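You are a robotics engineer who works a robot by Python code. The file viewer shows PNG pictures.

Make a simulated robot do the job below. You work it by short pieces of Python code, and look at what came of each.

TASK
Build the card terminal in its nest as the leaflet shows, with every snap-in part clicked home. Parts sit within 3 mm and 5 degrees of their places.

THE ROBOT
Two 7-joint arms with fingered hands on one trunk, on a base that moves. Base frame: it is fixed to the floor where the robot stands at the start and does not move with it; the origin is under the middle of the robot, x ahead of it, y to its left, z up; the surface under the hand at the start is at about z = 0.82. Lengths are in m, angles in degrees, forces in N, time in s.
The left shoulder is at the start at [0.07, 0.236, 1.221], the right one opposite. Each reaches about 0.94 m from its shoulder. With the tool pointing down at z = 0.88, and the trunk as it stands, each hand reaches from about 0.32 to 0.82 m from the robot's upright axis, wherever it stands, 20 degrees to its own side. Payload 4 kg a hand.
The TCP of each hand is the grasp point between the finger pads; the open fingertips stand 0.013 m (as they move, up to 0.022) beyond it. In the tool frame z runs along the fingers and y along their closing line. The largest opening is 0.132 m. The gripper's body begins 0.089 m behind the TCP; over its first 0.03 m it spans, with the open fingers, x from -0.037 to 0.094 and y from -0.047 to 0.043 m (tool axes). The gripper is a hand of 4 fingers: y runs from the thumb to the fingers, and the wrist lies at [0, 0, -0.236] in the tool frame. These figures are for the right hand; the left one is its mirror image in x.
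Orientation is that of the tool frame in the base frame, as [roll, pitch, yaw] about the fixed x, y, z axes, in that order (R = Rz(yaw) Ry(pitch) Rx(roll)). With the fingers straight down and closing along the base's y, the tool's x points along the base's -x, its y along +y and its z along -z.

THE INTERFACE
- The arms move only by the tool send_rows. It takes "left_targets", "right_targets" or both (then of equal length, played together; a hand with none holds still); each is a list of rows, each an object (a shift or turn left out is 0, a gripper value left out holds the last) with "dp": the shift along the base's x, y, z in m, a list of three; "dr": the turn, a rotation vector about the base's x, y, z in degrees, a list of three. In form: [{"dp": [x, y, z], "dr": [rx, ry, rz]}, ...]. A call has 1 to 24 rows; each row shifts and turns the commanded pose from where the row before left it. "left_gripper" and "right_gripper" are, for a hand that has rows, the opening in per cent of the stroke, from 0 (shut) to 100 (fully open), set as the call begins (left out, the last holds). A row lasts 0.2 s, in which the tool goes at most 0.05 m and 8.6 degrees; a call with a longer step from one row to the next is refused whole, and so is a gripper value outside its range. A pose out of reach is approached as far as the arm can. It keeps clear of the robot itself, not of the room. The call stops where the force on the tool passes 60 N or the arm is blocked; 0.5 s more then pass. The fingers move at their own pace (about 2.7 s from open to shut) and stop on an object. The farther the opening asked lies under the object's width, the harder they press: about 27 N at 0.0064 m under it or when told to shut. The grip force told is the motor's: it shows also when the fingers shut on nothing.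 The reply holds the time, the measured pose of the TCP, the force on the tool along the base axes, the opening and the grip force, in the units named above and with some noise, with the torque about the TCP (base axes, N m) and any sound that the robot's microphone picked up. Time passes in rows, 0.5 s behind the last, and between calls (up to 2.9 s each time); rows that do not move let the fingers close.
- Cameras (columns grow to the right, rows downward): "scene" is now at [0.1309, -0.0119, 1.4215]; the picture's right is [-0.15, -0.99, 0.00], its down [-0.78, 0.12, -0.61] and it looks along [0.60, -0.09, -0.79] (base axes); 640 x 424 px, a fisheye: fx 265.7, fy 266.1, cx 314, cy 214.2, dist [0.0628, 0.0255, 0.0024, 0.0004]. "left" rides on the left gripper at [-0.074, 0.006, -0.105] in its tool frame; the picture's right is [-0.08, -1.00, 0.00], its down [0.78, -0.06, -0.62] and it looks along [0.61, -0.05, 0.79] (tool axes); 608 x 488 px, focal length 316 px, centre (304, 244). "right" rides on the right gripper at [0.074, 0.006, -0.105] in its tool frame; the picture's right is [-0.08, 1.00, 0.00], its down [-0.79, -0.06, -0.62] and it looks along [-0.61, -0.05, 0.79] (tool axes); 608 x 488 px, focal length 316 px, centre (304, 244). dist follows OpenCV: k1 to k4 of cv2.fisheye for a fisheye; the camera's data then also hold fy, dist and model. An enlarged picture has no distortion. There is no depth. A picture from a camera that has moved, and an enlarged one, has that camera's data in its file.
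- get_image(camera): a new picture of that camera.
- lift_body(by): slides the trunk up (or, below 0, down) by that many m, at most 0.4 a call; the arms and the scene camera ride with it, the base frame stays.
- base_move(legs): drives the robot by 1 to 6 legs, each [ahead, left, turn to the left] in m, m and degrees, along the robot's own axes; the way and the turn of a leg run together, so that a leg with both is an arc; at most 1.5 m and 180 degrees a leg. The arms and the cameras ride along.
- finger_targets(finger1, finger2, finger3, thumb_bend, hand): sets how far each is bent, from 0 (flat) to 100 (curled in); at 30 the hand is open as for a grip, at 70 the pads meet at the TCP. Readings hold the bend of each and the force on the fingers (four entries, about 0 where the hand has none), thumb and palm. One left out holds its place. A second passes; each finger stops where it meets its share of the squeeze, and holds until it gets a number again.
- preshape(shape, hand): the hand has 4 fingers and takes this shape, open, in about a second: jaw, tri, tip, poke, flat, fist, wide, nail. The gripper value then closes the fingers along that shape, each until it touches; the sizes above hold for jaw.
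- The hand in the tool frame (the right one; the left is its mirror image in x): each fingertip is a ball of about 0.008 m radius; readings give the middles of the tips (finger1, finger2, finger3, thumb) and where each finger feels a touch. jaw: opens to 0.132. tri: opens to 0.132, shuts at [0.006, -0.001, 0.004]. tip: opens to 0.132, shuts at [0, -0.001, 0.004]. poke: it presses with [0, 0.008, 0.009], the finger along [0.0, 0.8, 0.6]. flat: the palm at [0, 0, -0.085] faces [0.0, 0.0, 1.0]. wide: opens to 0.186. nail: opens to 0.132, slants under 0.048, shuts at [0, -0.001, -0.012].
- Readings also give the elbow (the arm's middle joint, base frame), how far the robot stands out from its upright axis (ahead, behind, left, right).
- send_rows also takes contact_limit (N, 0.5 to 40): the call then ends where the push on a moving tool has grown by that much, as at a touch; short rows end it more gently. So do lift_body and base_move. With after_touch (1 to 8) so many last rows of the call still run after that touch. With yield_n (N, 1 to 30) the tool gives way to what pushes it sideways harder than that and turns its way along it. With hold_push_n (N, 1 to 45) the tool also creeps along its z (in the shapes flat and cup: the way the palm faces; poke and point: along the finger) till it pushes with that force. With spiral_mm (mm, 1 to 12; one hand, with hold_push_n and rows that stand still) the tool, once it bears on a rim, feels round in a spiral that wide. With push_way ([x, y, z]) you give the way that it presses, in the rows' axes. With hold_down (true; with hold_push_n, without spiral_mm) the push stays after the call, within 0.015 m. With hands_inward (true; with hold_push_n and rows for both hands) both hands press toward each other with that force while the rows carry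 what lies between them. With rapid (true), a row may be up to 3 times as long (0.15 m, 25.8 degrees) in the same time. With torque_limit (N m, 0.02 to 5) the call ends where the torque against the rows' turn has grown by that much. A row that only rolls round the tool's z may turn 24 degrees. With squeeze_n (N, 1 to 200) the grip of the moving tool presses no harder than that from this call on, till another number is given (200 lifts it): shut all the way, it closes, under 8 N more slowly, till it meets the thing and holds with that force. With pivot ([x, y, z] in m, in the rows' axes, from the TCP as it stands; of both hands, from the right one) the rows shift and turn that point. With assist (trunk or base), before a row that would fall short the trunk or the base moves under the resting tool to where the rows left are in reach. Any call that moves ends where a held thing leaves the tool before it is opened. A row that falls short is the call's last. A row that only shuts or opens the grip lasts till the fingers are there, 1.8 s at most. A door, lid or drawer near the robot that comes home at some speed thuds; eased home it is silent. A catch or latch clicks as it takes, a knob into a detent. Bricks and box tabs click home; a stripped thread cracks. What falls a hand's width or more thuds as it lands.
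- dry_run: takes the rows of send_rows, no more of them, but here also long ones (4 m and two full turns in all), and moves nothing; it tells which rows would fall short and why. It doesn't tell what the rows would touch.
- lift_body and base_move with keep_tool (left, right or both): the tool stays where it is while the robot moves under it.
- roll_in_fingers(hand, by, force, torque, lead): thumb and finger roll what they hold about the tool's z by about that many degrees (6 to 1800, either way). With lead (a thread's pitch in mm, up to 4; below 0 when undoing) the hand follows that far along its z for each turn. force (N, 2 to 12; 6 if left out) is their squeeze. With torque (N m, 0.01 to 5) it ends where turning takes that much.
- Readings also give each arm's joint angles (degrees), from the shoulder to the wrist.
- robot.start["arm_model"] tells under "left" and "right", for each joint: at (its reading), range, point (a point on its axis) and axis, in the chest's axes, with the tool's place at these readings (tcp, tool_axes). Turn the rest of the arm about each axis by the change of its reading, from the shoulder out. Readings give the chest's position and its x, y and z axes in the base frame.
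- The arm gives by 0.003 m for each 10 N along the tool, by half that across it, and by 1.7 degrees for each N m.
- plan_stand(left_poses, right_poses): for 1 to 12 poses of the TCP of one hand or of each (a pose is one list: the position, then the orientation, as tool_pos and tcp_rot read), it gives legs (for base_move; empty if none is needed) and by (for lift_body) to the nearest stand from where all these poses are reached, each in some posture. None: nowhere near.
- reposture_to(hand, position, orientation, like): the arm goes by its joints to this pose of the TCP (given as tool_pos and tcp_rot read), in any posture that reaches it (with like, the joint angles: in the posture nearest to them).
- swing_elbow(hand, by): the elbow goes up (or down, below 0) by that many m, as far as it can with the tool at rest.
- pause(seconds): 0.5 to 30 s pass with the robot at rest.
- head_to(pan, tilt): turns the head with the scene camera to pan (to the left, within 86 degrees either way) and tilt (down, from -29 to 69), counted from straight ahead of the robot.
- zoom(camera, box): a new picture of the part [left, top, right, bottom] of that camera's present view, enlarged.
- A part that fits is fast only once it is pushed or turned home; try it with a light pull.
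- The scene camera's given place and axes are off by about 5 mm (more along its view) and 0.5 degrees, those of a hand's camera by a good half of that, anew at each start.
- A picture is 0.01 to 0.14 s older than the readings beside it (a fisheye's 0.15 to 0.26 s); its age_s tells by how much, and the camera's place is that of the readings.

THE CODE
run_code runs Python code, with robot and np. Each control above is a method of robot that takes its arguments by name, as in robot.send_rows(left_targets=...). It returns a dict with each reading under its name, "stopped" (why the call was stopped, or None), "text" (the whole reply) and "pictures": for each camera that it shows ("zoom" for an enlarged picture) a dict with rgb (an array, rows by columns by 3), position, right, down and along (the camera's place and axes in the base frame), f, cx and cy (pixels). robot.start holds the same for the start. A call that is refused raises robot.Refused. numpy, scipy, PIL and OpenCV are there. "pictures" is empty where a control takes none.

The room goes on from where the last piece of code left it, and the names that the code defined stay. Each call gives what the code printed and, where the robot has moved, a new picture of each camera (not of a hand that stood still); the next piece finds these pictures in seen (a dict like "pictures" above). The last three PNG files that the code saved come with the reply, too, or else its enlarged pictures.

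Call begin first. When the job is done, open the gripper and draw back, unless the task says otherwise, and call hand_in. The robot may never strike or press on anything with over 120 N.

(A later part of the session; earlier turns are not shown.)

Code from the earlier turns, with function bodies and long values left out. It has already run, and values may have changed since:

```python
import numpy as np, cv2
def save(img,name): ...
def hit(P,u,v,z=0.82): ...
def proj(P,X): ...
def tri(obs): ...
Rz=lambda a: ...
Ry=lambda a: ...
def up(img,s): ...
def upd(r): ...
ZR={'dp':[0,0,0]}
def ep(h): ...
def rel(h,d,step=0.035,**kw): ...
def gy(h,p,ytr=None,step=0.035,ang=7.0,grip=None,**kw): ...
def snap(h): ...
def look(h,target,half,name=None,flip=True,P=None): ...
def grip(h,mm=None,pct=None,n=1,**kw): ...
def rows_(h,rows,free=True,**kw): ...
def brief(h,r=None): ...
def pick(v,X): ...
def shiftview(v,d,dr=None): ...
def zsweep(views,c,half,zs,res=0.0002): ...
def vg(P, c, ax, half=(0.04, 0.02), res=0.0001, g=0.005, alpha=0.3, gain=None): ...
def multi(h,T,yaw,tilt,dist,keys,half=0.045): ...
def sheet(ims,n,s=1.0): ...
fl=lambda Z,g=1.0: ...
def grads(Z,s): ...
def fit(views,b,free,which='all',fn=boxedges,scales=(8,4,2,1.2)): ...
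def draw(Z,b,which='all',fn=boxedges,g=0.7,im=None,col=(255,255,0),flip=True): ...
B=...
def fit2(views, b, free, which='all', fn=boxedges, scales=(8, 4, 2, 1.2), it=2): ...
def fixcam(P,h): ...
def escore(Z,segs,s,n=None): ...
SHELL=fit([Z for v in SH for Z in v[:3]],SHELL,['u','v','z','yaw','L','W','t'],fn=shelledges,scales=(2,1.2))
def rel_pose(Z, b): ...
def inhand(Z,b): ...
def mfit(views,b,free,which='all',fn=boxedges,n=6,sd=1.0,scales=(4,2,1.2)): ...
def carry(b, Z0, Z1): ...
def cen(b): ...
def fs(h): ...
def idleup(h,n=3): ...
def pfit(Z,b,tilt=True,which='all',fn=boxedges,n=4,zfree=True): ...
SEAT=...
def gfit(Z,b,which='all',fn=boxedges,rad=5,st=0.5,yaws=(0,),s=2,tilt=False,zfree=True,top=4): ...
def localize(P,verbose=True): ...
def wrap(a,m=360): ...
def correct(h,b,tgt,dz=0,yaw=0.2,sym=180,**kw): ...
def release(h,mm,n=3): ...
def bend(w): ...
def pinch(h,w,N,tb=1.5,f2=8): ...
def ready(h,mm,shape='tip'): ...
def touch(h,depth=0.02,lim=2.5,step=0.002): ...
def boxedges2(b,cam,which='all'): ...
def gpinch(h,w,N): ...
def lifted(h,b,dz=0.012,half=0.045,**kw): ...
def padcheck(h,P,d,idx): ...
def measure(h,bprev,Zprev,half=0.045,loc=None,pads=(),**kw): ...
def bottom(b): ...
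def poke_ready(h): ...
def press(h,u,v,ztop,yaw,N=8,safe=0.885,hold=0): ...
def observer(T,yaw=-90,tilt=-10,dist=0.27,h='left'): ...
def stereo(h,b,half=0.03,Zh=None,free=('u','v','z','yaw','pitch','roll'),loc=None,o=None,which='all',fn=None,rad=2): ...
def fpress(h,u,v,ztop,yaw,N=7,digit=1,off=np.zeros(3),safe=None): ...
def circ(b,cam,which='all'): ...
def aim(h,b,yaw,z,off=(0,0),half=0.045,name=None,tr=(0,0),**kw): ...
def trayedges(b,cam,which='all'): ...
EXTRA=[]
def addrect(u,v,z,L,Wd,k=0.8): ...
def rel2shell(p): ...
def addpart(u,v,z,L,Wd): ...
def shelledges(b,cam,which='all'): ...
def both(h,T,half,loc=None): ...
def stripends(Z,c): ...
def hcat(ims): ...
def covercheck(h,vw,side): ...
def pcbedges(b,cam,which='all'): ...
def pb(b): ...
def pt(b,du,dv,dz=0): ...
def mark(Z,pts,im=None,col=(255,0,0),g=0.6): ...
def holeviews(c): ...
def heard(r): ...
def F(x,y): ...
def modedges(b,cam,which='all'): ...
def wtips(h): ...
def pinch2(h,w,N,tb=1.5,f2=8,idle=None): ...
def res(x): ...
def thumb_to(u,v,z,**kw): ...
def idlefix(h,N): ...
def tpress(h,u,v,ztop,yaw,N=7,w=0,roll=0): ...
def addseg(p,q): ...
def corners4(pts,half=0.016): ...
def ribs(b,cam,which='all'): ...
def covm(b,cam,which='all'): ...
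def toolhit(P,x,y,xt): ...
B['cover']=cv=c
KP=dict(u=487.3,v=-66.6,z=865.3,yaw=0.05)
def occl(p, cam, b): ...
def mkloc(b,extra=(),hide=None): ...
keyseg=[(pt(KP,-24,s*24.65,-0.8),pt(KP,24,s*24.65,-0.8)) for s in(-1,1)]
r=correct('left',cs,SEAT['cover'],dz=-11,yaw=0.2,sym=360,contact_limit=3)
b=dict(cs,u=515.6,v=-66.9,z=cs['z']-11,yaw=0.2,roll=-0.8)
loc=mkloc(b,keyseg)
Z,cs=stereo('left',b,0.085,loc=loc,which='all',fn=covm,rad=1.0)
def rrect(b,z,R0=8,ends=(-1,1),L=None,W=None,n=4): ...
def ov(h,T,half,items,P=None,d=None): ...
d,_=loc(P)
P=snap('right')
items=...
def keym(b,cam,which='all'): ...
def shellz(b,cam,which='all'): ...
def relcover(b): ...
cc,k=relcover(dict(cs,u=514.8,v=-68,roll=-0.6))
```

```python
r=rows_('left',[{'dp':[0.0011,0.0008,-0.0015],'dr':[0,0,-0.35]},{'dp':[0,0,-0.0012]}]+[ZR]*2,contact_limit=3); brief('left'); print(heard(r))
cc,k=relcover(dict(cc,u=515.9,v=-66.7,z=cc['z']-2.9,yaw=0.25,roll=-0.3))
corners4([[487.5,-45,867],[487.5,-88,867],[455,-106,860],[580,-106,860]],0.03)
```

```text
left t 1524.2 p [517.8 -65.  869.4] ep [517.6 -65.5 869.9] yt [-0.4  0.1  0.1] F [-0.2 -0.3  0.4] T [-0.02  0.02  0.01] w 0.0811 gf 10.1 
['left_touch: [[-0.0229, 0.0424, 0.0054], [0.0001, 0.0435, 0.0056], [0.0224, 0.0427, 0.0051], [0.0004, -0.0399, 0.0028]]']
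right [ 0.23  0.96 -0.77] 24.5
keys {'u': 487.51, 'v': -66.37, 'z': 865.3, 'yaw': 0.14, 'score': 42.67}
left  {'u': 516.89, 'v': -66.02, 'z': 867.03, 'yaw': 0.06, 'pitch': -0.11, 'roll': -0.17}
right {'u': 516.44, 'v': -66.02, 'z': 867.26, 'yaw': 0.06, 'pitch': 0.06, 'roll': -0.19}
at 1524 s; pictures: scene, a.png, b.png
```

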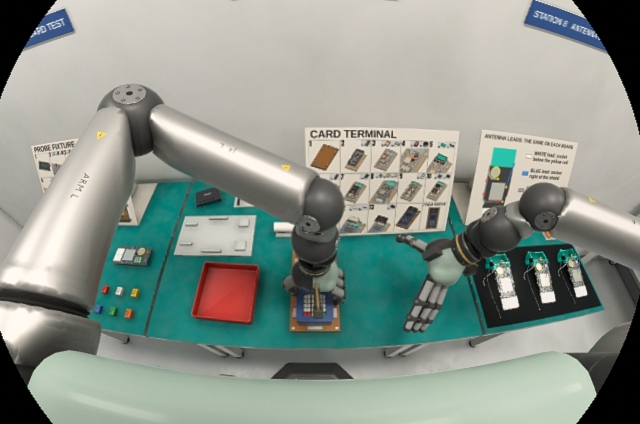

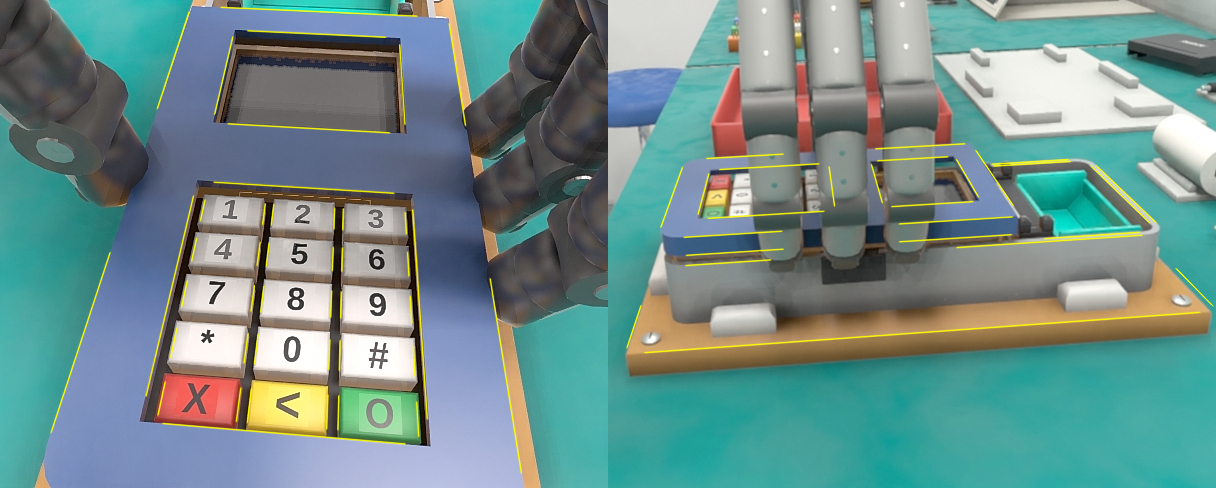

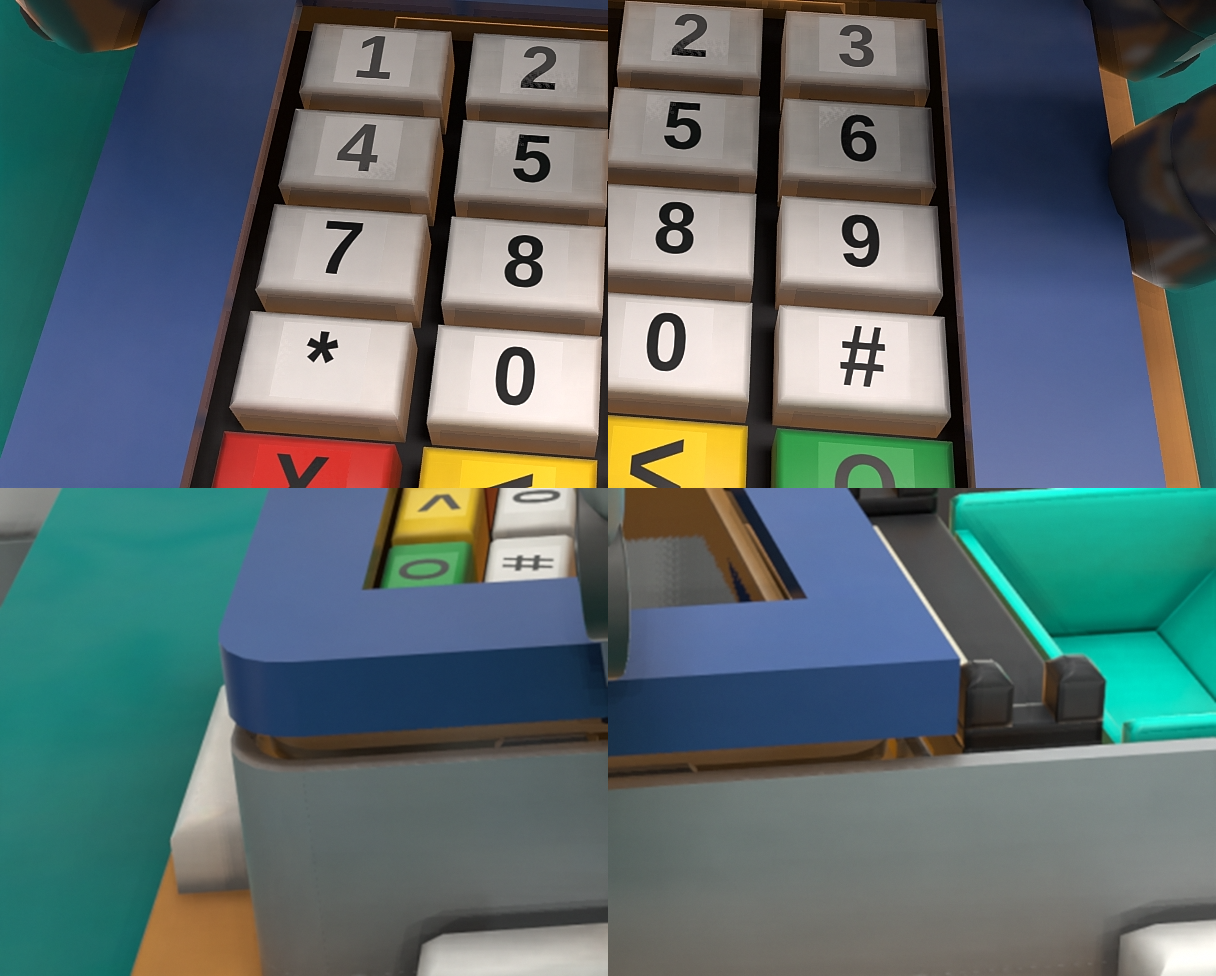

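```python
r=rows_('left',[{'dp':[-0.0001,-0.0006,-0.0005]}]+[ZR]*2,contact_limit=3); brief('left')
r=touch('left',0.007,4,0.001); print(heard(r)); fs('left')
cc,k=relcover(dict(cc,u=516.3,v=-66.7,z=ep('left')[2]*1000-2.8,yaw=0.15,roll=-0.2))
corners4([[487.5,-45,867],[487.5,-88,867],[455,-106,860],[580,-106,860]],0.03)
```

```text
left t 1525.0 p [517.7 -65.  869.4] ep [517.5 -66.1 869.4] yt [-0.4  0.1  0.1] F [-0.1 -0.3 -0.7] T [-0.   -0.03  0.03] w 0.0811 gf 10.2 
   >> stopped in row 7 (left hand): TOUCH
left t 1526.8 p [517.4 -66.  866.1] ep [517.5 -66.1 866.1] yt [-0.4  0.1  0. ] F [0.4 0.3 0.4] T [0.   0.   0.04] w 0.0811 gf 9.5 STOP
['left_touch: [[-0.0222, 0.0437, 0.0047], [0.0003, 0.0427, 0.006], [0.0235, 0.043, 0.0049], [-0.0002, -0.0407, 0.0037]]']
   fingers [[-23.0, 49.1, 4.6], [0.0, 49.5, 5.5], [24.1, 49.3, 5.4], [0.2, -48.0, 3.4]] [45.0, 45.0, 45.0, 46.0] [2.7, 2.8, 2.9, 0.0, 7.8, 0.0] 0.0811
right [ 0.24  0.94 -0.85] 23.8
keys {'u': 487.27, 'v': -66.98, 'z': 865.3, 'yaw': 0.15, 'score': 44.62}
left  {'u': 516.69, 'v': -67.44, 'z': 863.16, 'yaw': 0.62, 'pitch': -1.19, 'roll': 4.56}
right {'u': 515.71, 'v': -67.44, 'z': 864.26, 'yaw': 0.62, 'pitch': -3.83, 'roll': 5.28}
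at 1527 s; pictures: scene, left, a.png, b.png
```

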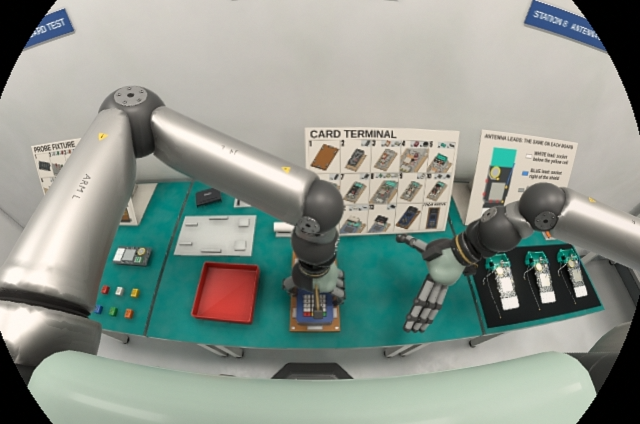

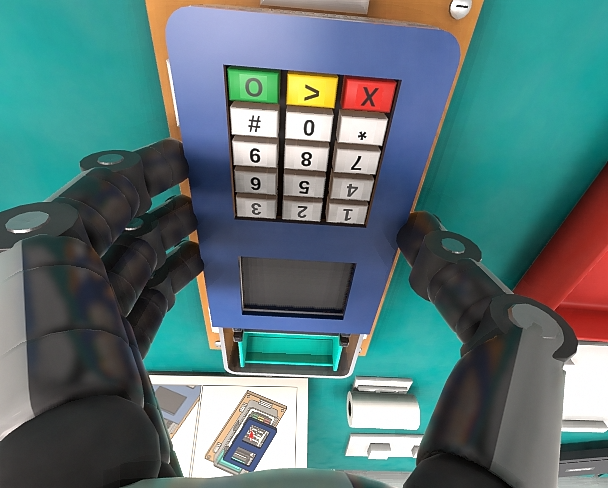

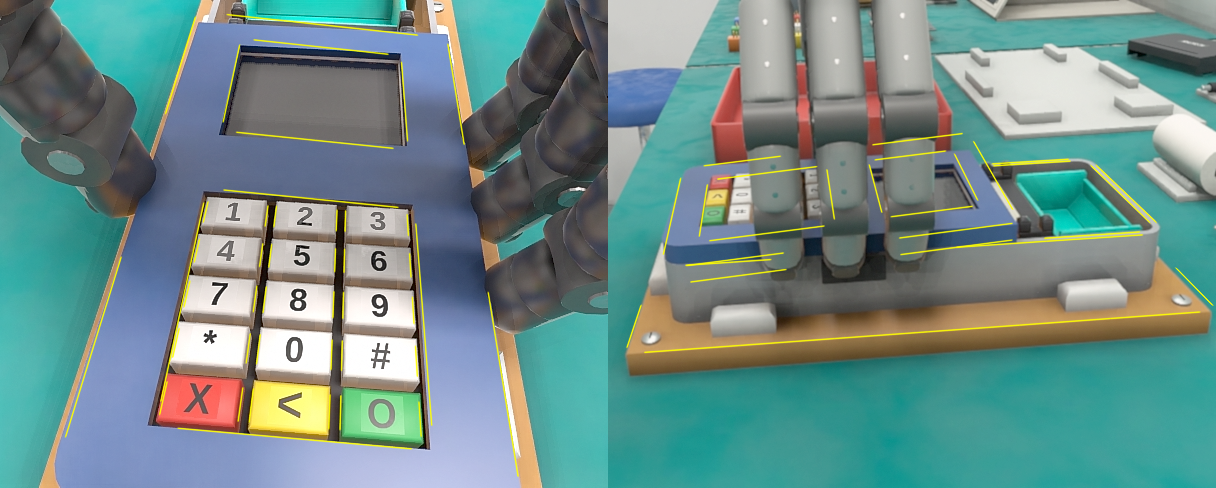

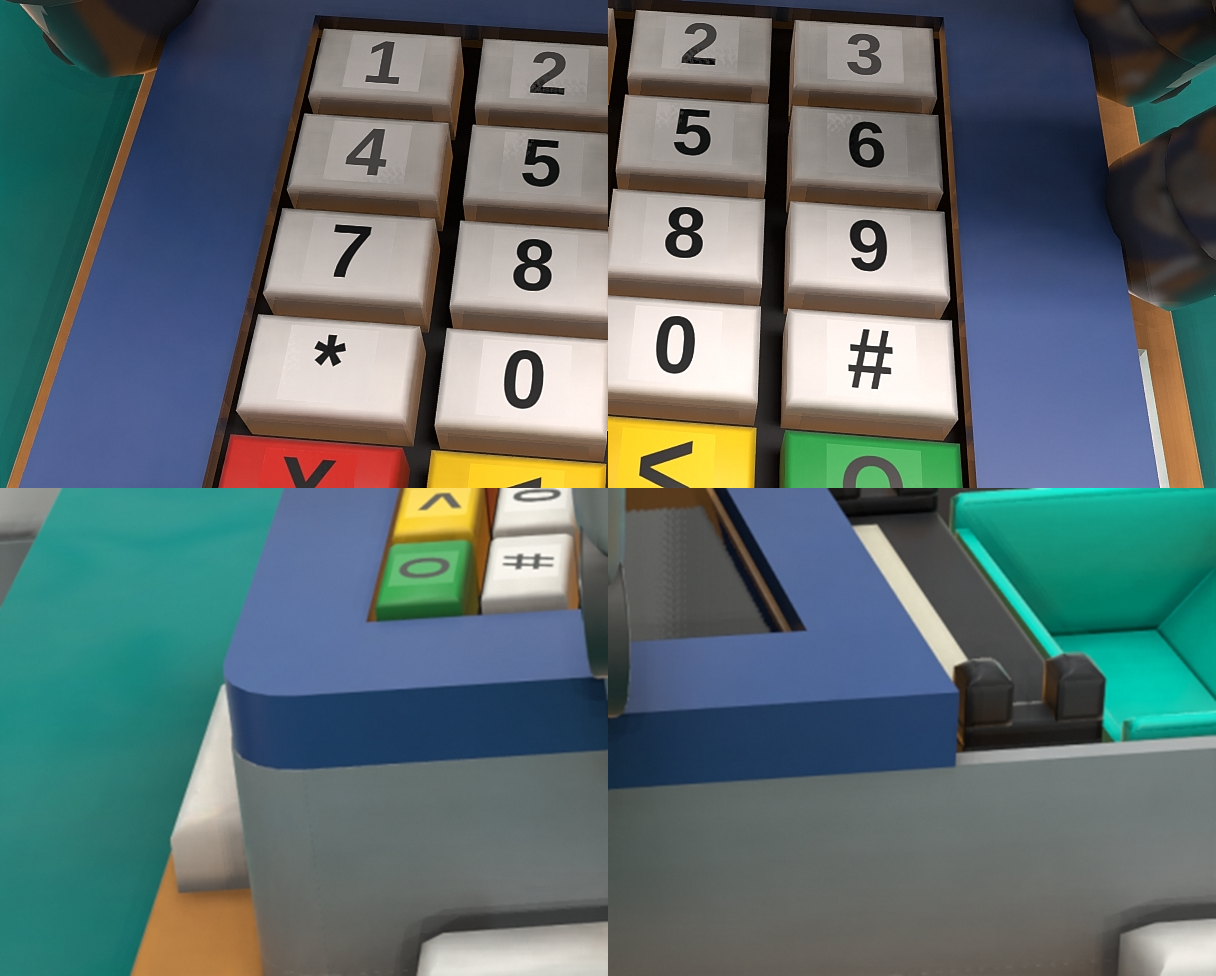

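```python
r=rows_('left',[ZR]*6,hold_push_n=7); brief('left'); print(heard(r)); fs('left'); print(r['text'][:1500])
corners4([[487.5,-45,863],[487.5,-88,863],[455,-106,858],[580,-106,858]],0.03)
```

```text
   >> heard: snap
left t 1528.2 p [517.9 -66.1 863.8] ep [517.5 -66.1 863.8] yt [-0.3  0.  -0.1] F [0.7 0.5 6.8] T [-0.07 -0.02  0.02] w 0.0805 gf 10.0 
['left_touch: [[-0.0226, 0.0426, 0.006], [-0.0005, 0.0439, 0.0084], [0.0231, 0.0435, 0.0054], [0.0002, -0.0415, 0.0043]]', 'heard: snap']
   fingers [[-23.0, 49.1, 4.6], [0.0, 49.5, 5.5], [24.1, 49.3, 5.4], [0.2, -48.0, 3.4]] [45.0, 45.0, 45.0, 46.0] [2.5, 3.1, 2.8, 0.0, 7.7, 0.0] 0.0805
time: 1528.2
left_tool_pos: [0.4999, -0.1507, 0.8638]
left_tcp_rot: [179.9, 0.0, -9.8]
left_wrist_force: [0.8, 0.4, 6.8]
left_mean force: [-0.18, -0.58, 5.65]
left_wrist_torque: [-0.07, -0.01, 0.02]
left_grip_width: 0.0805
left_gripper_force: 10.0
left_shape: jaw
left_bend: [45.0, 45.0, 45.0, 46.0]
left_finger forces: [2.5, 3.1, 2.8, 0.0, 7.7, 0.0]
left_fingertips: [[-0.023, 0.0491, 0.0046], [0.0, 0.0495, 0.0055], [0.0241, 0.0493, 0.0054], [0.0002, -0.048, 0.0034]]
left_touch: [[-0.0226, 0.0426, 0.006], [-0.0005, 0.0439, 0.0084], [0.0231, 0.0435, 0.0054], [0.0002, -0.0415, 0.0043]]
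left_joint angles: [97.1, 6.4, -112.9, 117.5, -67.0, -3.9, 108.3]
left_elbow: [0.6016, 0.0852, 1.2899]
right_tool_pos: [0.4596, -0.3349, 0.9397]
right_tcp_rot: [-179.9, 30.3, -99.5]
right_wrist_force: [0.4, 0.1, 0.4]
right_mean force: [0.03, 0.06, -0.08]
right_wrist_torque: [-0.05, -0.03, -0.01]
right_grip_width: 0.1849
right_gripper_force: 0.1
right_shape: wide
right_bend: [3.0, 1.0, 0.0, 0.0]
right_finger forces: [0.1, 0.0, 0.0, 0.1, 0.0, 0.0]
right_fingertips: [[0.0233, 0.101, -0.0129], [0.0005, 0.1032, -0.0132], [-0.0225, 0.103, -0.0135], [-0.0002, -0.1032, -0.0156]]
right_joint angles: [102.9, 78.5, -115.2, 138.2, -53.7, 8.1, -31.3]
right_elbow: [0.2238, -0.674, 1.2692]
left joints allow a turn about the tool's z of: [290.0, -60.0]
trunk travel left (down, up): [-0.74, 0.2]
robot x, y, heading: [0.1519, -0.0833, -9.4]
stands out: [0.487, 0.288, 0.322, 0.645]
chest position: [0.1536, -0.0858, 1
at 1528 s; pictures: scene, b.png
```

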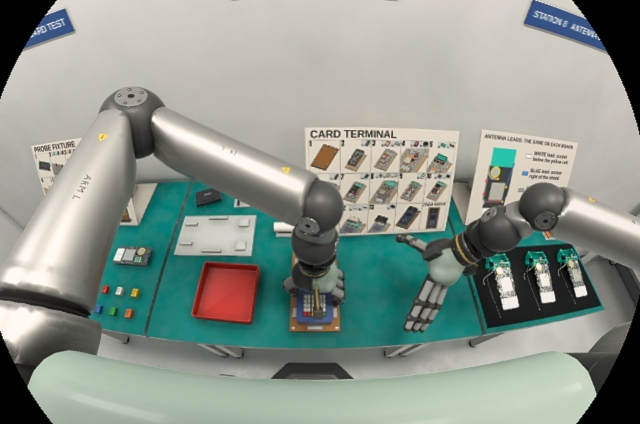

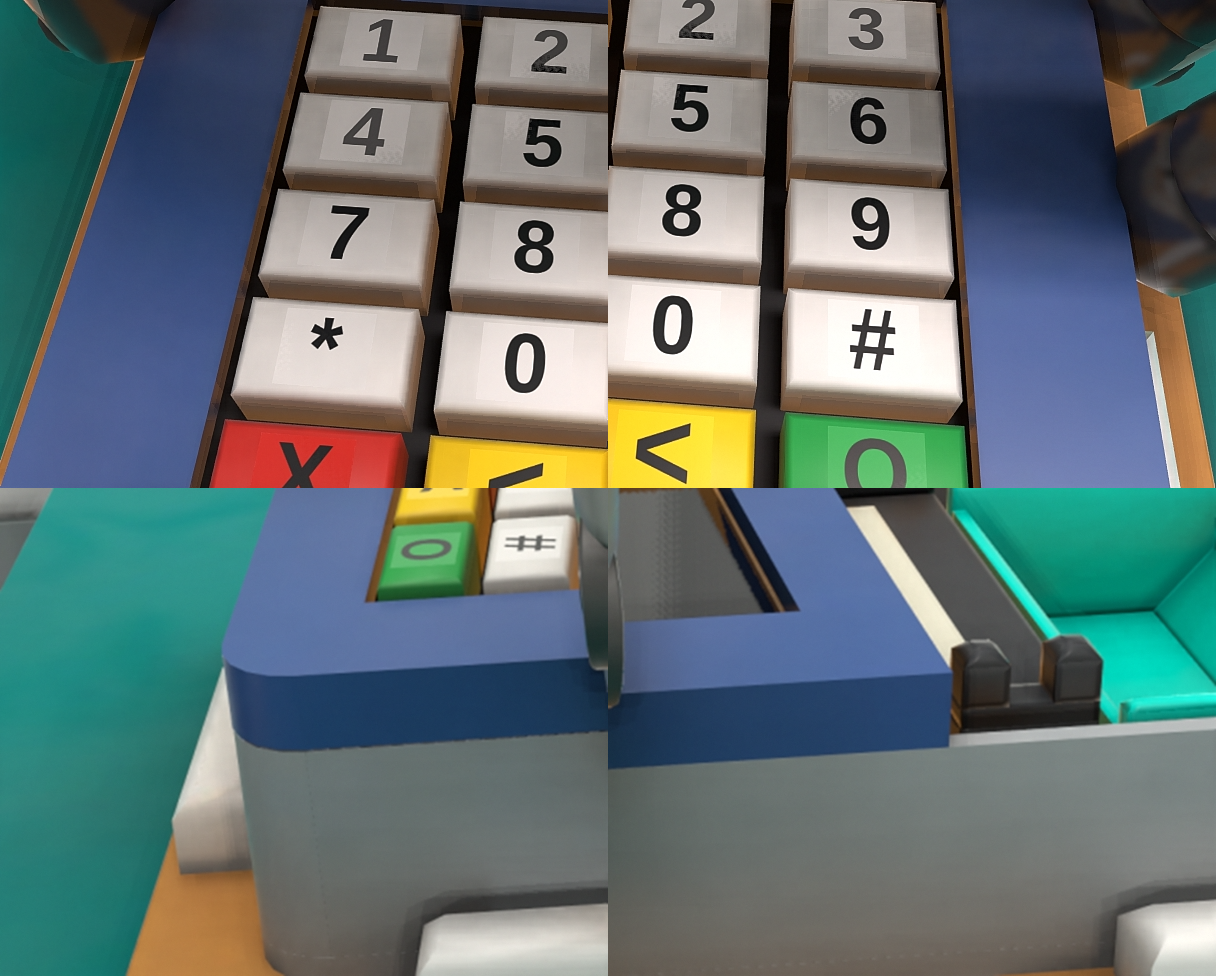

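```python
r=grip('left',98,n=5); print(heard(r)); fs('left'); brief('left')
r=rel('left',[0,0,0.04],step=0.006); print(heard(r)); brief('left')
Zr,Pr=look('right',[0.545,-0.09,0.85],0.125,'a.png')
Zl,Pl=look('left',[0.53,-0.0668,0.86],0.09,'b.png')
```

```text
[]
   fingers [[-23.3, 57.1, 4.4], [0.0, 56.8, 5.5], [22.7, 57.5, 5.1], [-0.1, -58.2, 4.6]] [40.0, 41.0, 40.0, 41.0] [0.1, 0.1, 0.1, 0.1, 0.0, 0.1] 0.097
left t 1531.2 p [516.7 -65.3 865.8] ep [517.5 -66.1 863.8] yt [-0.3  0.   0. ] F [0.6 0.  0.1] T [-0.   -0.04 -0.02] w 0.097 gf 0.1 
[]
left t 1533.1 p [517.1 -64.1 903.3] ep [517.4 -65.5 903.6] yt [-0.3  0.   0. ] F [ 0.6 -0.4  0.3] T [-0.    0.01 -0.01] w 0.097 gf 0.0
at 1533 s; pictures: scene, left, a.png, b.png
```

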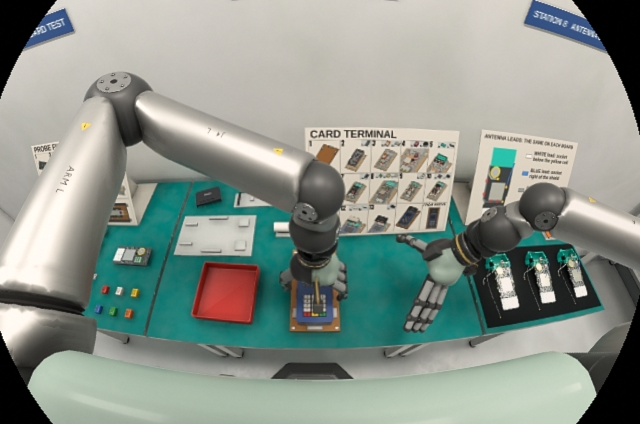

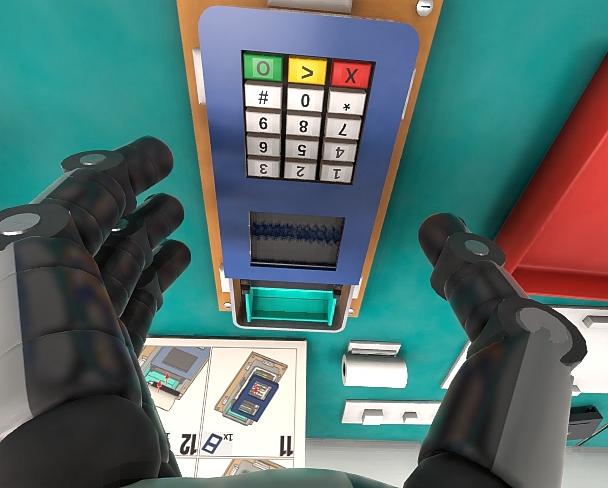

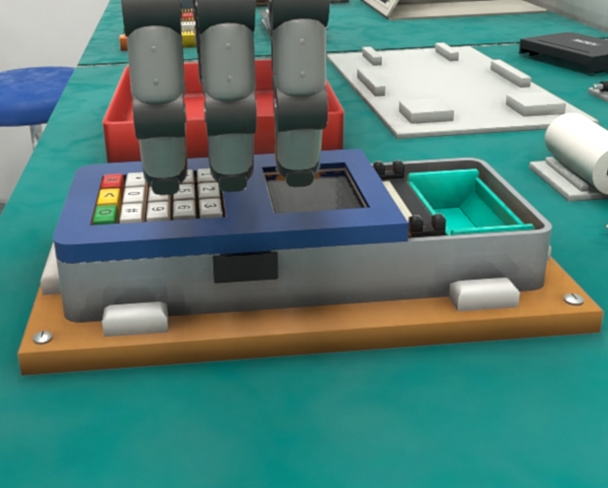

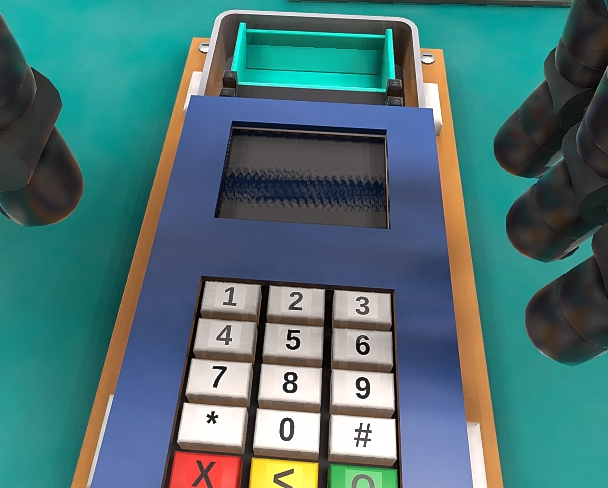

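```python
B['cover_placed']=dict(cv,u=516.0,v=-66.8,z=863,yaw=0.2,pitch=0,roll=0)
gy('right',[0.56,-0.25,0.99],[90,-5])
ready('left',100,'tip')
T=np.array([0.60,-0.0668,0.856])
gy('left',[0.56,-0.03,0.94],[-45,0,0])
observer(T,-90,10,0.18,'left')
Za,Pa=look('left',[0.602,-0.0668,0.856],0.045,'a.png')
gy('left',[0.62,-0.04,0.93],[-135,10,0])
observer(T,-180,10,0.18,'left')
Zb,Pb=look('left',[0.602,-0.0668,0.856],0.05,'b.png')
```

```text
fingers [[-22.2, 102.0, -11.9], [0.0, 57.8, 5.0], [23.1, 101.0, -10.3], [0.1, -60.3, 4.1]] [2.0, 40.0, 1.0, 39.0] [0.0, 0.0, 0.0, 0.0, 0.0, 0.0] 0.101
observer [ 0.597 -0.038  0.899] True
observer [ 0.629 -0.064  0.899] True
at 1545 s; pictures: scene, right, left, a.png, b.png
```

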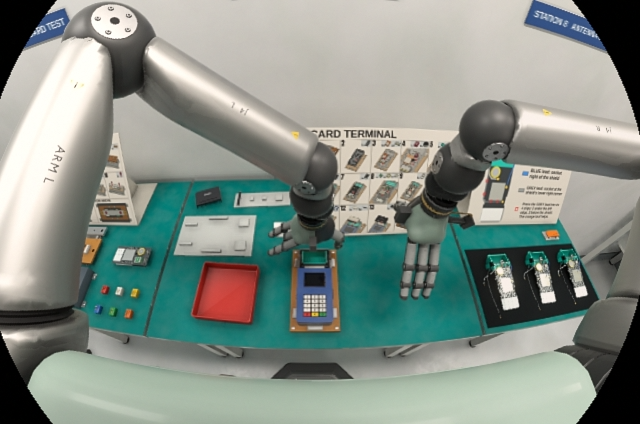

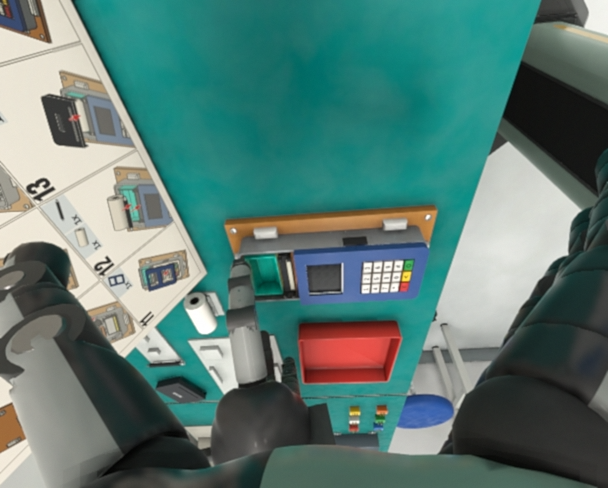

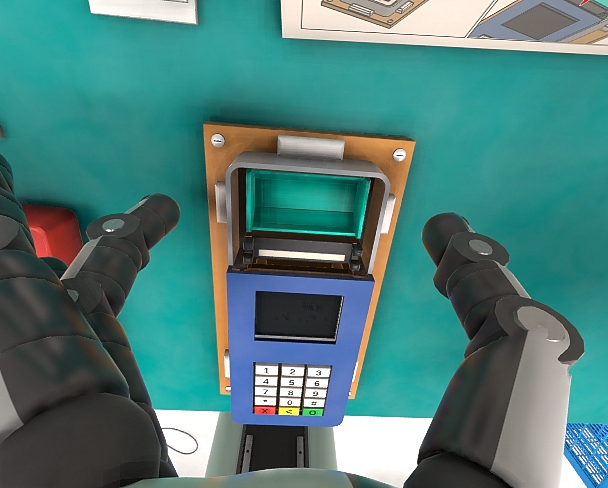

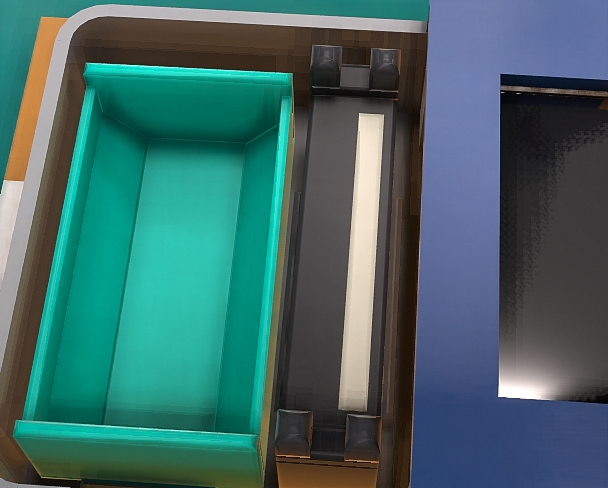

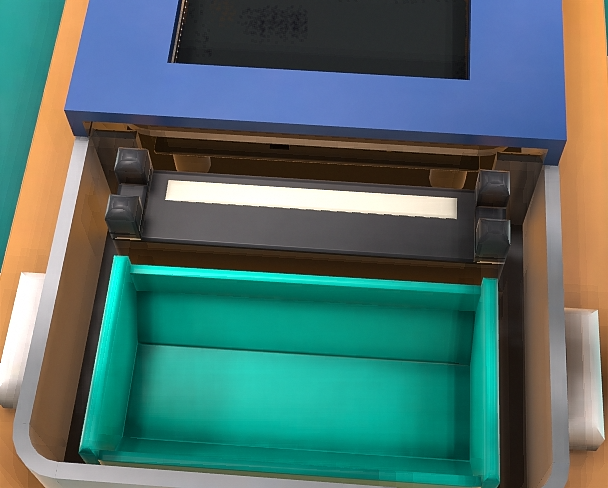

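```python
Zfa,Pfa,Zfb,Pfb=Za,Pa,Zb,Pb
gy('left',[0.63,0.0,0.95],[-135,0,0])
gy('left',[0.72,0.12,0.95],[-60,0,0])
T=np.array([0.843,0.180,0.829])
observer(T,0,-10,0.17,'left')
Z1,P1=look('left',T,0.042,'a.png')
gy('left',[0.80,0.19,0.92],[-45,0,0])
observer(T,-90,0,0.18,'left')
Z2,P2=look('left',T,0.048,'b.png')
```

```text
observer [0.809 0.177 0.853] True
observer [0.84  0.216 0.866] True
at 1556 s; pictures: scene, left, a.png, b.png
```

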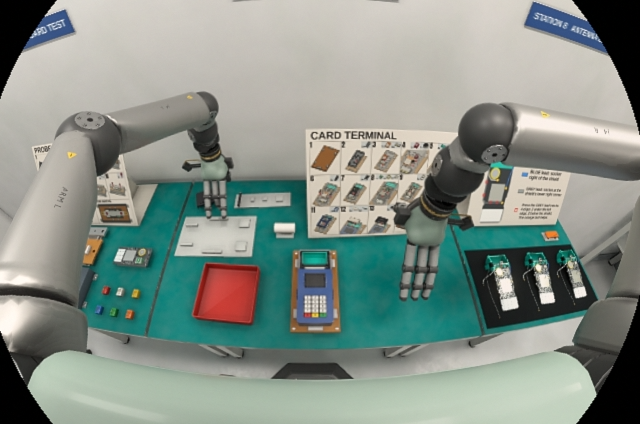

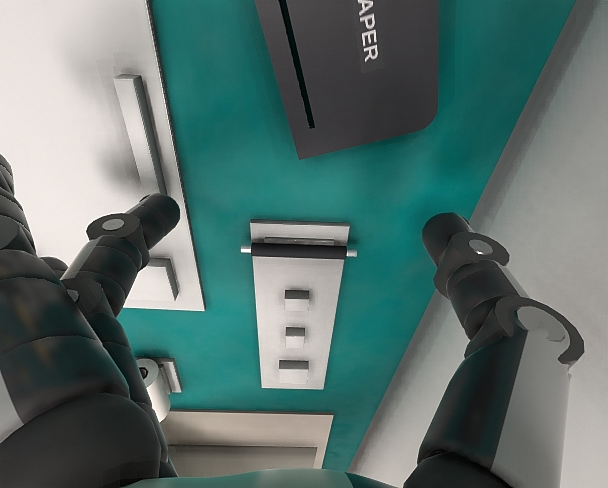

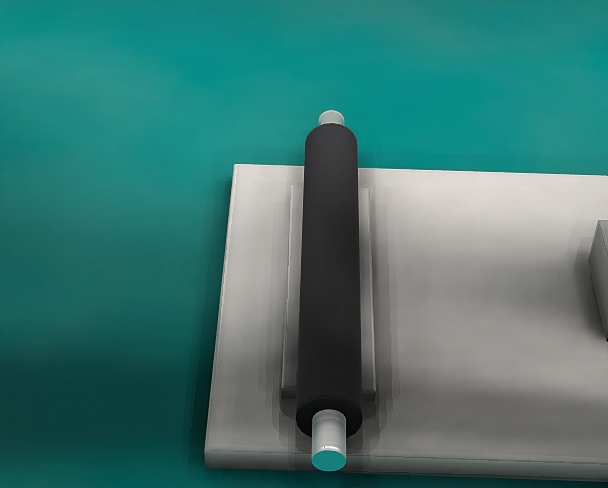

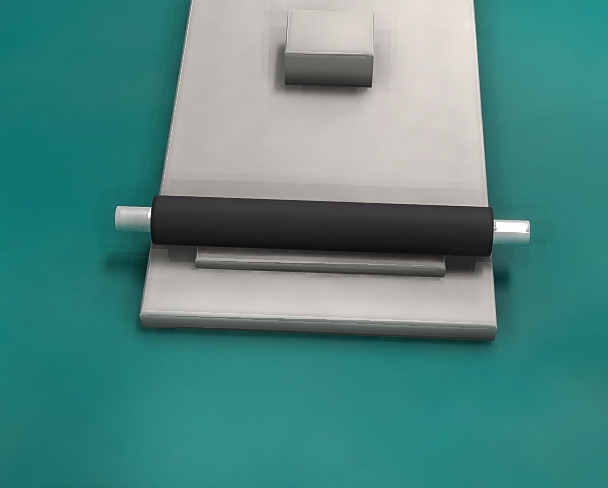

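```python
def cylm(b,cam,which='all'):
    c=np.array([b['u'],b['v'],b['z']]); a=Rz(b['yaw'])@Ry(b.get('pitch',0))@np.array([1,0,0.]); o=np.array(cam)*1000-c
    w=o-a*(o@a); D=np.linalg.norm(w); w/=D; n=np.cross(a,w); out=[]
    def sil(r,s0,s1):
        for s in (-1,1):
            off=r*(r/D*w+s*np.sqrt(1-(r/D)**2)*n); out.append(((c+a*s0+off)/1000,(c+a*s1+off)/1000))
    def arc(r,s,full):
        sg=np.sign(s); 
        angs=np.linspace(0,2*np.pi,11) if full else np.linspace(-np.pi/2+.3,np.pi/2-.3,5)
        P=[(c+a*s+r*(np.cos(t)*w+np.sin(t)*n))/1000 for t in angs]
        for i in range(len(P)-1): out.append((P[i],P[i+1]))
    L,R=b['L']/2,b['R']; g=b.get('gap',0)
    for s in (-1,1):
        sil(R,s*g,s*(L+g)/2); sil(R,s*(L+g)/2,s*(L-1))
        if 'r' in b: sil(b['r'],s*(L+1.5),s*(b['Ls']/2-0.5))
    if which=='all':
        for s in (-1,1):
            vis=s*(o@a)>L+20
            if 'r' in b: arc(b['r'],s*b['Ls']/2,s*(o@a)>b['Ls']/2+20)
            arc(R,s*L,vis)
    return out
e1=tri([(Z1,*F(328.5,461)),(Z2,*F(529,233))]); e2=tri([(Z1,*F(331.5,119)),(Z2,*F(116,219))]); print(e1,e2)
m=(e1[0]+e2[0])*500
ro=dict(u=m[0],v=m[1],z=m[2],yaw=np.degrees(np.arctan2(*(e2[0]-e1[0])[[1,0]])),L=56,R=4,r=2,Ls=np.linalg.norm(e2[0]-e1[0])*1000)
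ro=fit([Z1,Z2],ro,['u','v','z','yaw'],'all',cylm,scales=(4,2)); ro=fit([Z1,Z2],ro,['L','R','r','Ls','u'],'all',cylm,scales=(3,1.8)); ro=fit([Z1,Z2],ro,['u','v','z','yaw','pitch'],'all',cylm,scales=(2,))
print({k:round(float(v),2) for k,v in ro.items()})
save(np.hstack([draw(Z,ro,'all',cylm) for Z in (Z1,Z2)]),'a.png')
print('rail near top',tri([(Z1,*F(282,388)),(Z2,*F(445,267))]),'far',tri([(Z1,*F(291,185)),(Z2,*F(196,256))]))
print('plate',tri([(Z1,*F(206,448)),(Z2,*F(496,327))]),tri([(Z1,*F(235,165)),(Z2,*F(141,314))]))
print('stand',hit(Z2,*F(286,52),0.832),hit(Z2,*F(373,55),0.832))
```

```text
(array([0.8069, 0.1742, 0.8279]), [[-1.4, 1.3], [-0.8, -1.2]]) (array([0.8734, 0.1773, 0.828 ]), [[0.0, -0.0], [0.0, 0.0]])
{'u': 840.1, 'v': 175.83, 'z': 828.13, 'yaw': 2.6, 'L': 53.88, 'R': 4.0, 'r': 1.88, 'Ls': 66.54, 'score': 29.81, 'pitch': -0.28}
rail near top (array([0.8198, 0.1806, 0.8254]), [[-2.2, 2.1], [-1.3, -2.1]]) far (array([0.8595, 0.1823, 0.8258]), [[-1.7, 1.8], [-1.1, -2.1]])
plate (array([0.8116, 0.1893, 0.8226]), [[-1.6, 1.5], [-1.0, -1.4]]) (array([0.8672, 0.1918, 0.8227]), [[-0.5, 0.6], [-0.4, -0.7]])
stand [0.8495 0.1399 0.832 ] [0.8341 0.1393 0.832 ]
at 1556 s; pictures: a.png
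```

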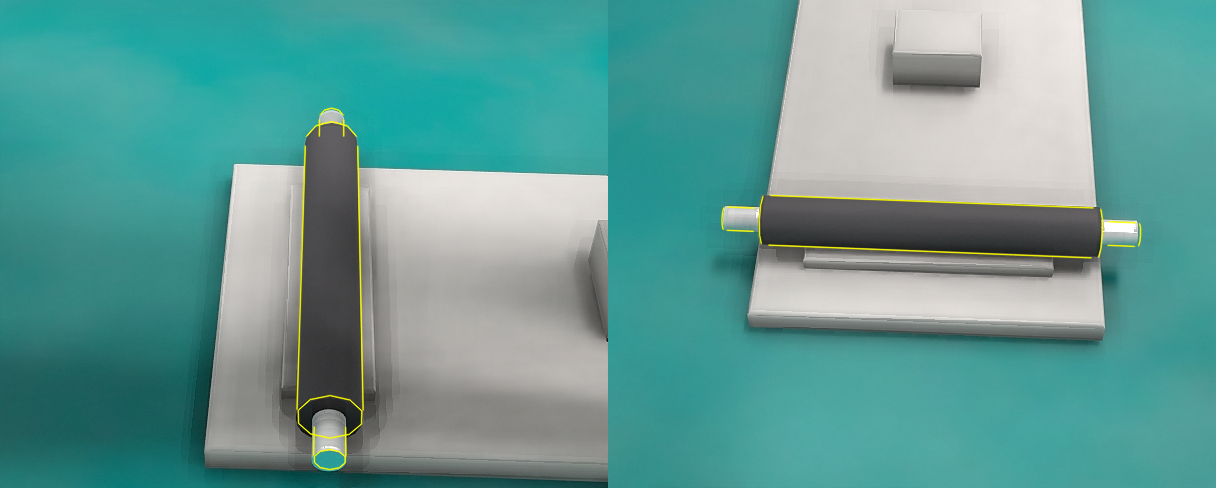

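```python
B['roller']=ro
gy('left',[0.83,0.18,0.90],[-45,0,0])
gy('left',[0.8401,0.1758,0.87],[2.6,0,-8],step=0.015)
ready('left',11,'nail'); upd(robot.pause(seconds=1)); fs('left')
gy('left',[0.8401,0.1758,0.838],[2.6,0,-8],step=0.008); brief('left'); print(wtips('left'))
Z,P=look('left',cen(dict(ro,H=0)) if False else [0.8401,0.1758,0.832],0.04)
c=fit([Z],ro,['u','v','yaw'],'all',cylm,scales=(4,2)); print({k:round(float(v),2) for k,v in c.items()})
save(np.hstack([Z['rgb'][::-1,::-1],draw(Z,c,'all',cylm)]),'a.png')
```

```text
fingers [[-22.4, 98.7, -10.1], [0.5, 13.0, -11.3], [23.3, 96.9, -7.0], [-0.1, -14.4, -12.5]] [5.0, 72.0, 6.0, 90.0] [0.0, 0.1, 0.1, 0.0, 0.0, 0.0] 0.0105
   fingers [[-22.9, 101.9, -12.9], [0.5, 13.0, -11.3], [22.2, 103.3, -13.0], [-0.1, -14.4, -12.5]] [1.0, 72.0, 1.0, 89.0] [0.1, 0.1, 0.0, 0.0, 0.1, 0.0] 0.011
left t 1567.8 p [839.  175.7 839.3] ep [839.8 175.8 838.3] yt [ 2.5  0.1 -8.2] F [-0.1 -0.2  0.1] T [-0.04 -0.01  0.04] w 0.011 gf 0.0 
[[821.3  75.9 865.6]
 [840.9 164.6 851.3]
 [866.4  76.4 865.9]
 [839.1 191.8 848.6]]
{'u': 839.67, 'v': 175.29, 'z': 828.13, 'yaw': 2.53, 'L': 53.88, 'R': 4.0, 'r': 1.88, 'Ls': 66.54, 'score': 24.27, 'pitch': -0.28}
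at 1568 s; pictures: scene, left, a.png
```

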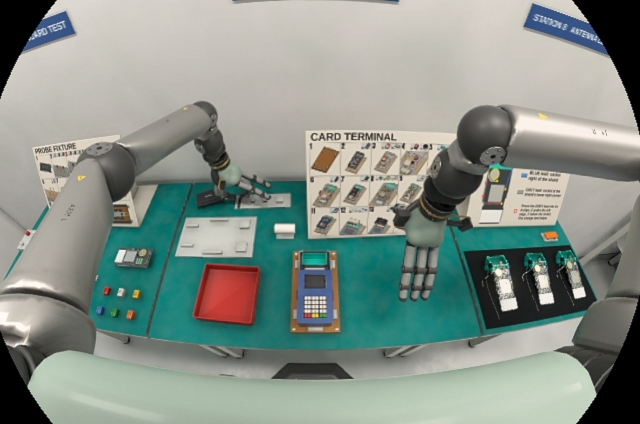

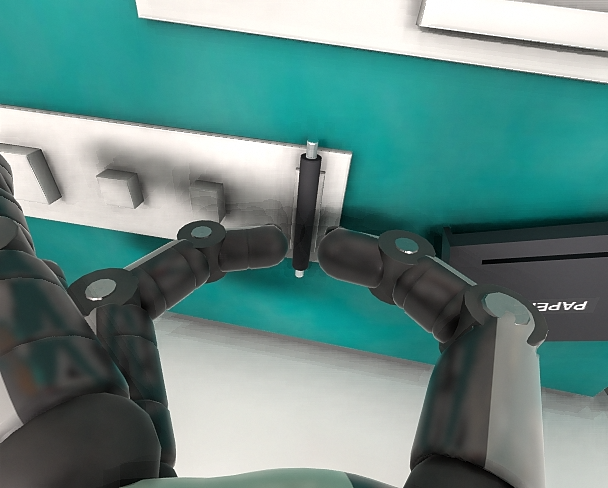

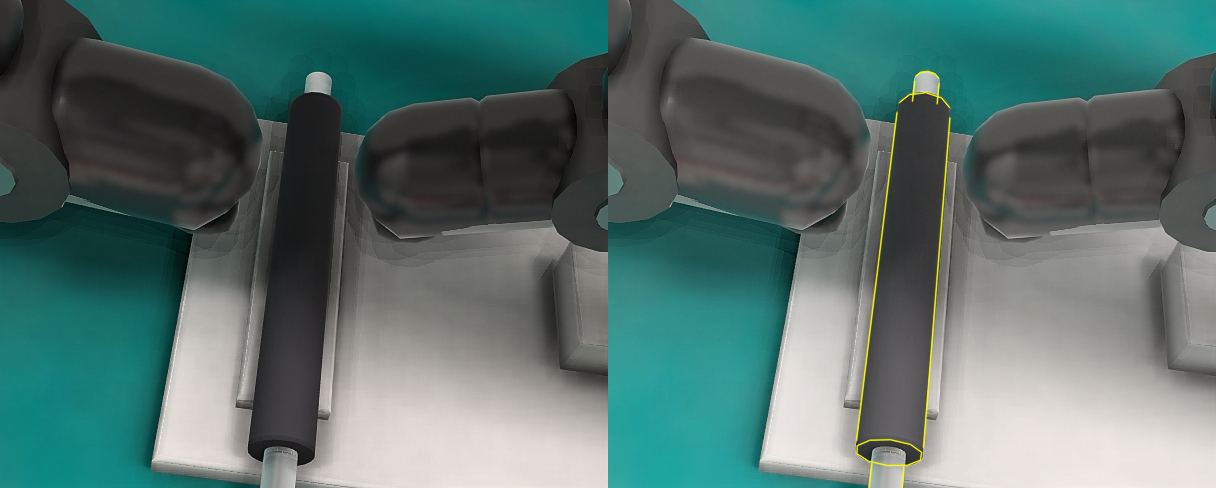

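```python
B['roller']=ro=c
for nm,(x,y),xt in [('f2 disc1',(201,232),-0.0095),('f2 disc1 edge',(201,220),-0.009),('f2 disc1 l',(178,235),-0.009),('f2 disc1 r',(225,232),-0.009),('f2 ball',(267,246),0),('th disc1',(406,245),-0.010),('th ball',(343,253),0)]:
    print(nm,toolhit(P,x,y,xt))
Za,_=look('left',[0.822,0.175,0.826],0.014,P=P); Zb,_=look('left',[0.8401,0.1758,0.842],0.016,P=P)
save(np.hstack([up(Za['rgb'][::-1,::-1],1),Zb['rgb'][::-1,::-1]]),'a.png')
print('stand',hit(P,209,181,0.832),hit(P,190,182,0.832),hit(P,223,186,0.832),hit(P,221,206,0.832))
```

```text
f2 disc1 [ -9.5  34.  -17.8]
f2 disc1 edge [ -9.   36.  -10.2]
f2 disc1 l [ -9.   40.9 -19.6]
f2 disc1 r [ -9.   26.5 -16.3]
f2 ball [  0.   12.9 -10.9]
th disc1 [-10.  -34.5 -18. ]
th ball [  0.  -15.2 -12.1]
stand [0.8286 0.1354 0.832 ] [0.8306 0.1273 0.832 ] [0.8296 0.1411 0.832 ] [0.8393 0.1399 0.832 ]
at 1568 s; pictures: a.png
```

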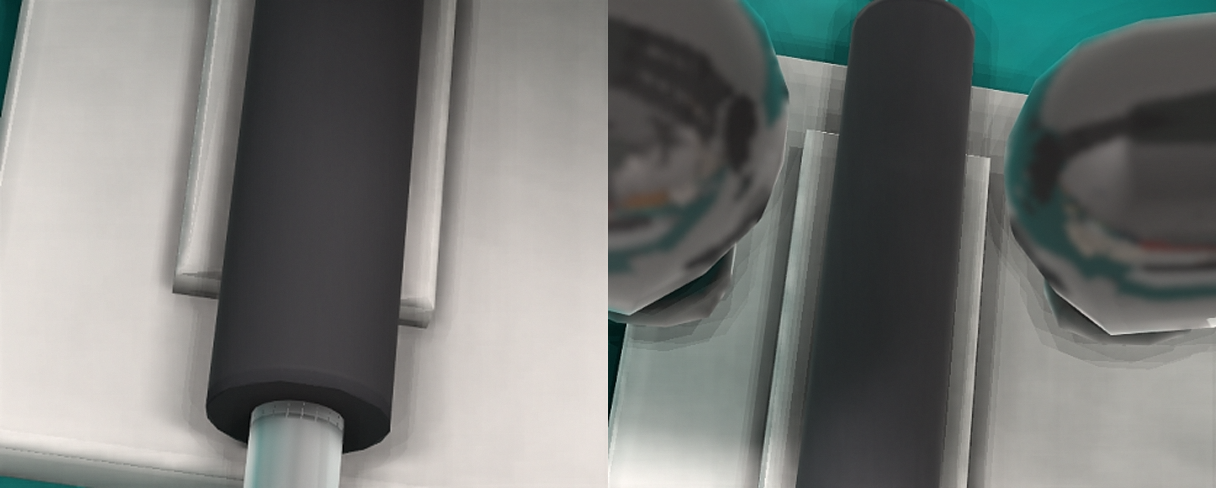

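```python
gy('left',[0.8399,0.1753,0.828],[2.6,0,-1.5],step=0.003,contact_limit=3); brief('left')
Z,P=look('left',[0.8401,0.1758,0.830],0.04)
c=fit([Z],ro,['u','v','yaw'],'all',cylm,scales=(4,2)); print({k:round(float(v),2) for k,v in c.items()}); print(inhand(Z,c))
r=touch('left',0.010,2.5,0.001); print(heard(r)); fs('left')
r=rows_('left',[ZR]*3,hold_push_n=2); brief('left'); print(heard(r))
zt=ep('left')[2]
Z,P=look('left',[0.8401,0.1758,0.830],0.04)
c=fit([Z],ro,['u','v','yaw'],'all',cylm,scales=(4,2)); print({k:round(float(v),2) for k,v in c.items()}); print(inhand(Z,c))
save(np.hstack([Z['rgb'][::-1,::-1],draw(Z,c,'all',cylm)]),'a.png')
```

```text
left t 1569.2 p [841.5 174.6 827.5] ep [840.2 175.2 827.9] yt [ 2.6 -0.1 -1.2] F [-0.6 -0.7  0.8] T [-0.05  0.    0.  ] w 0.011 gf 0.0 
{'u': 839.61, 'v': 175.65, 'z': 828.13, 'yaw': 2.54, 'L': 53.88, 'R': 4.0, 'r': 1.88, 'Ls': 66.54, 'score': 24.73, 'pitch': -0.28}
[-0.7186 -0.5052 -0.7567]
   >> stopped in row 8 (left hand): TOUCH
left t 1571.3 p [841.3 175.2 823. ] ep [840.2 175.2 823. ] yt [ 2.6  0.1 -1.3] F [-0.5 -0.3  3. ] T [-0.03 -0.02  0.  ] w 0.011 gf 0.1 STOP
['left_touch: [-, [0.0002, 0.0372, -0.0076], -, -]']
   fingers [[-22.9, 101.9, -12.9], [-0.6, 14.3, -10.6], [22.2, 103.3, -13.0], [-0.1, -14.4, -12.5]] [1.0, 72.0, 1.0, 56.0] [0.0, 1.3, 0.1, 0.0, 0.1, 0.0] 0.011
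left t 1572.1 p [841.4 175.2 823.2] ep [840.2 175.2 823.2] yt [ 2.6  0.1 -1.3] F [-0.5 -0.3  1.7] T [-0.06 -0.   -0.02] w 0.0107 gf 0.0 
['left_touch: [-, [0.0003, 0.0371, -0.0081], -, -]']
{'u': 840.15, 'v': 175.82, 'z': 828.13, 'yaw': 2.52, 'L': 53.88, 'R': 4.0, 'r': 1.88, 'Ls': 66.54, 'score': 25.84, 'pitch': -0.28}
[-0.2151 -0.8207 -5.0486]
at 1572 s; pictures: scene, left, a.png
```

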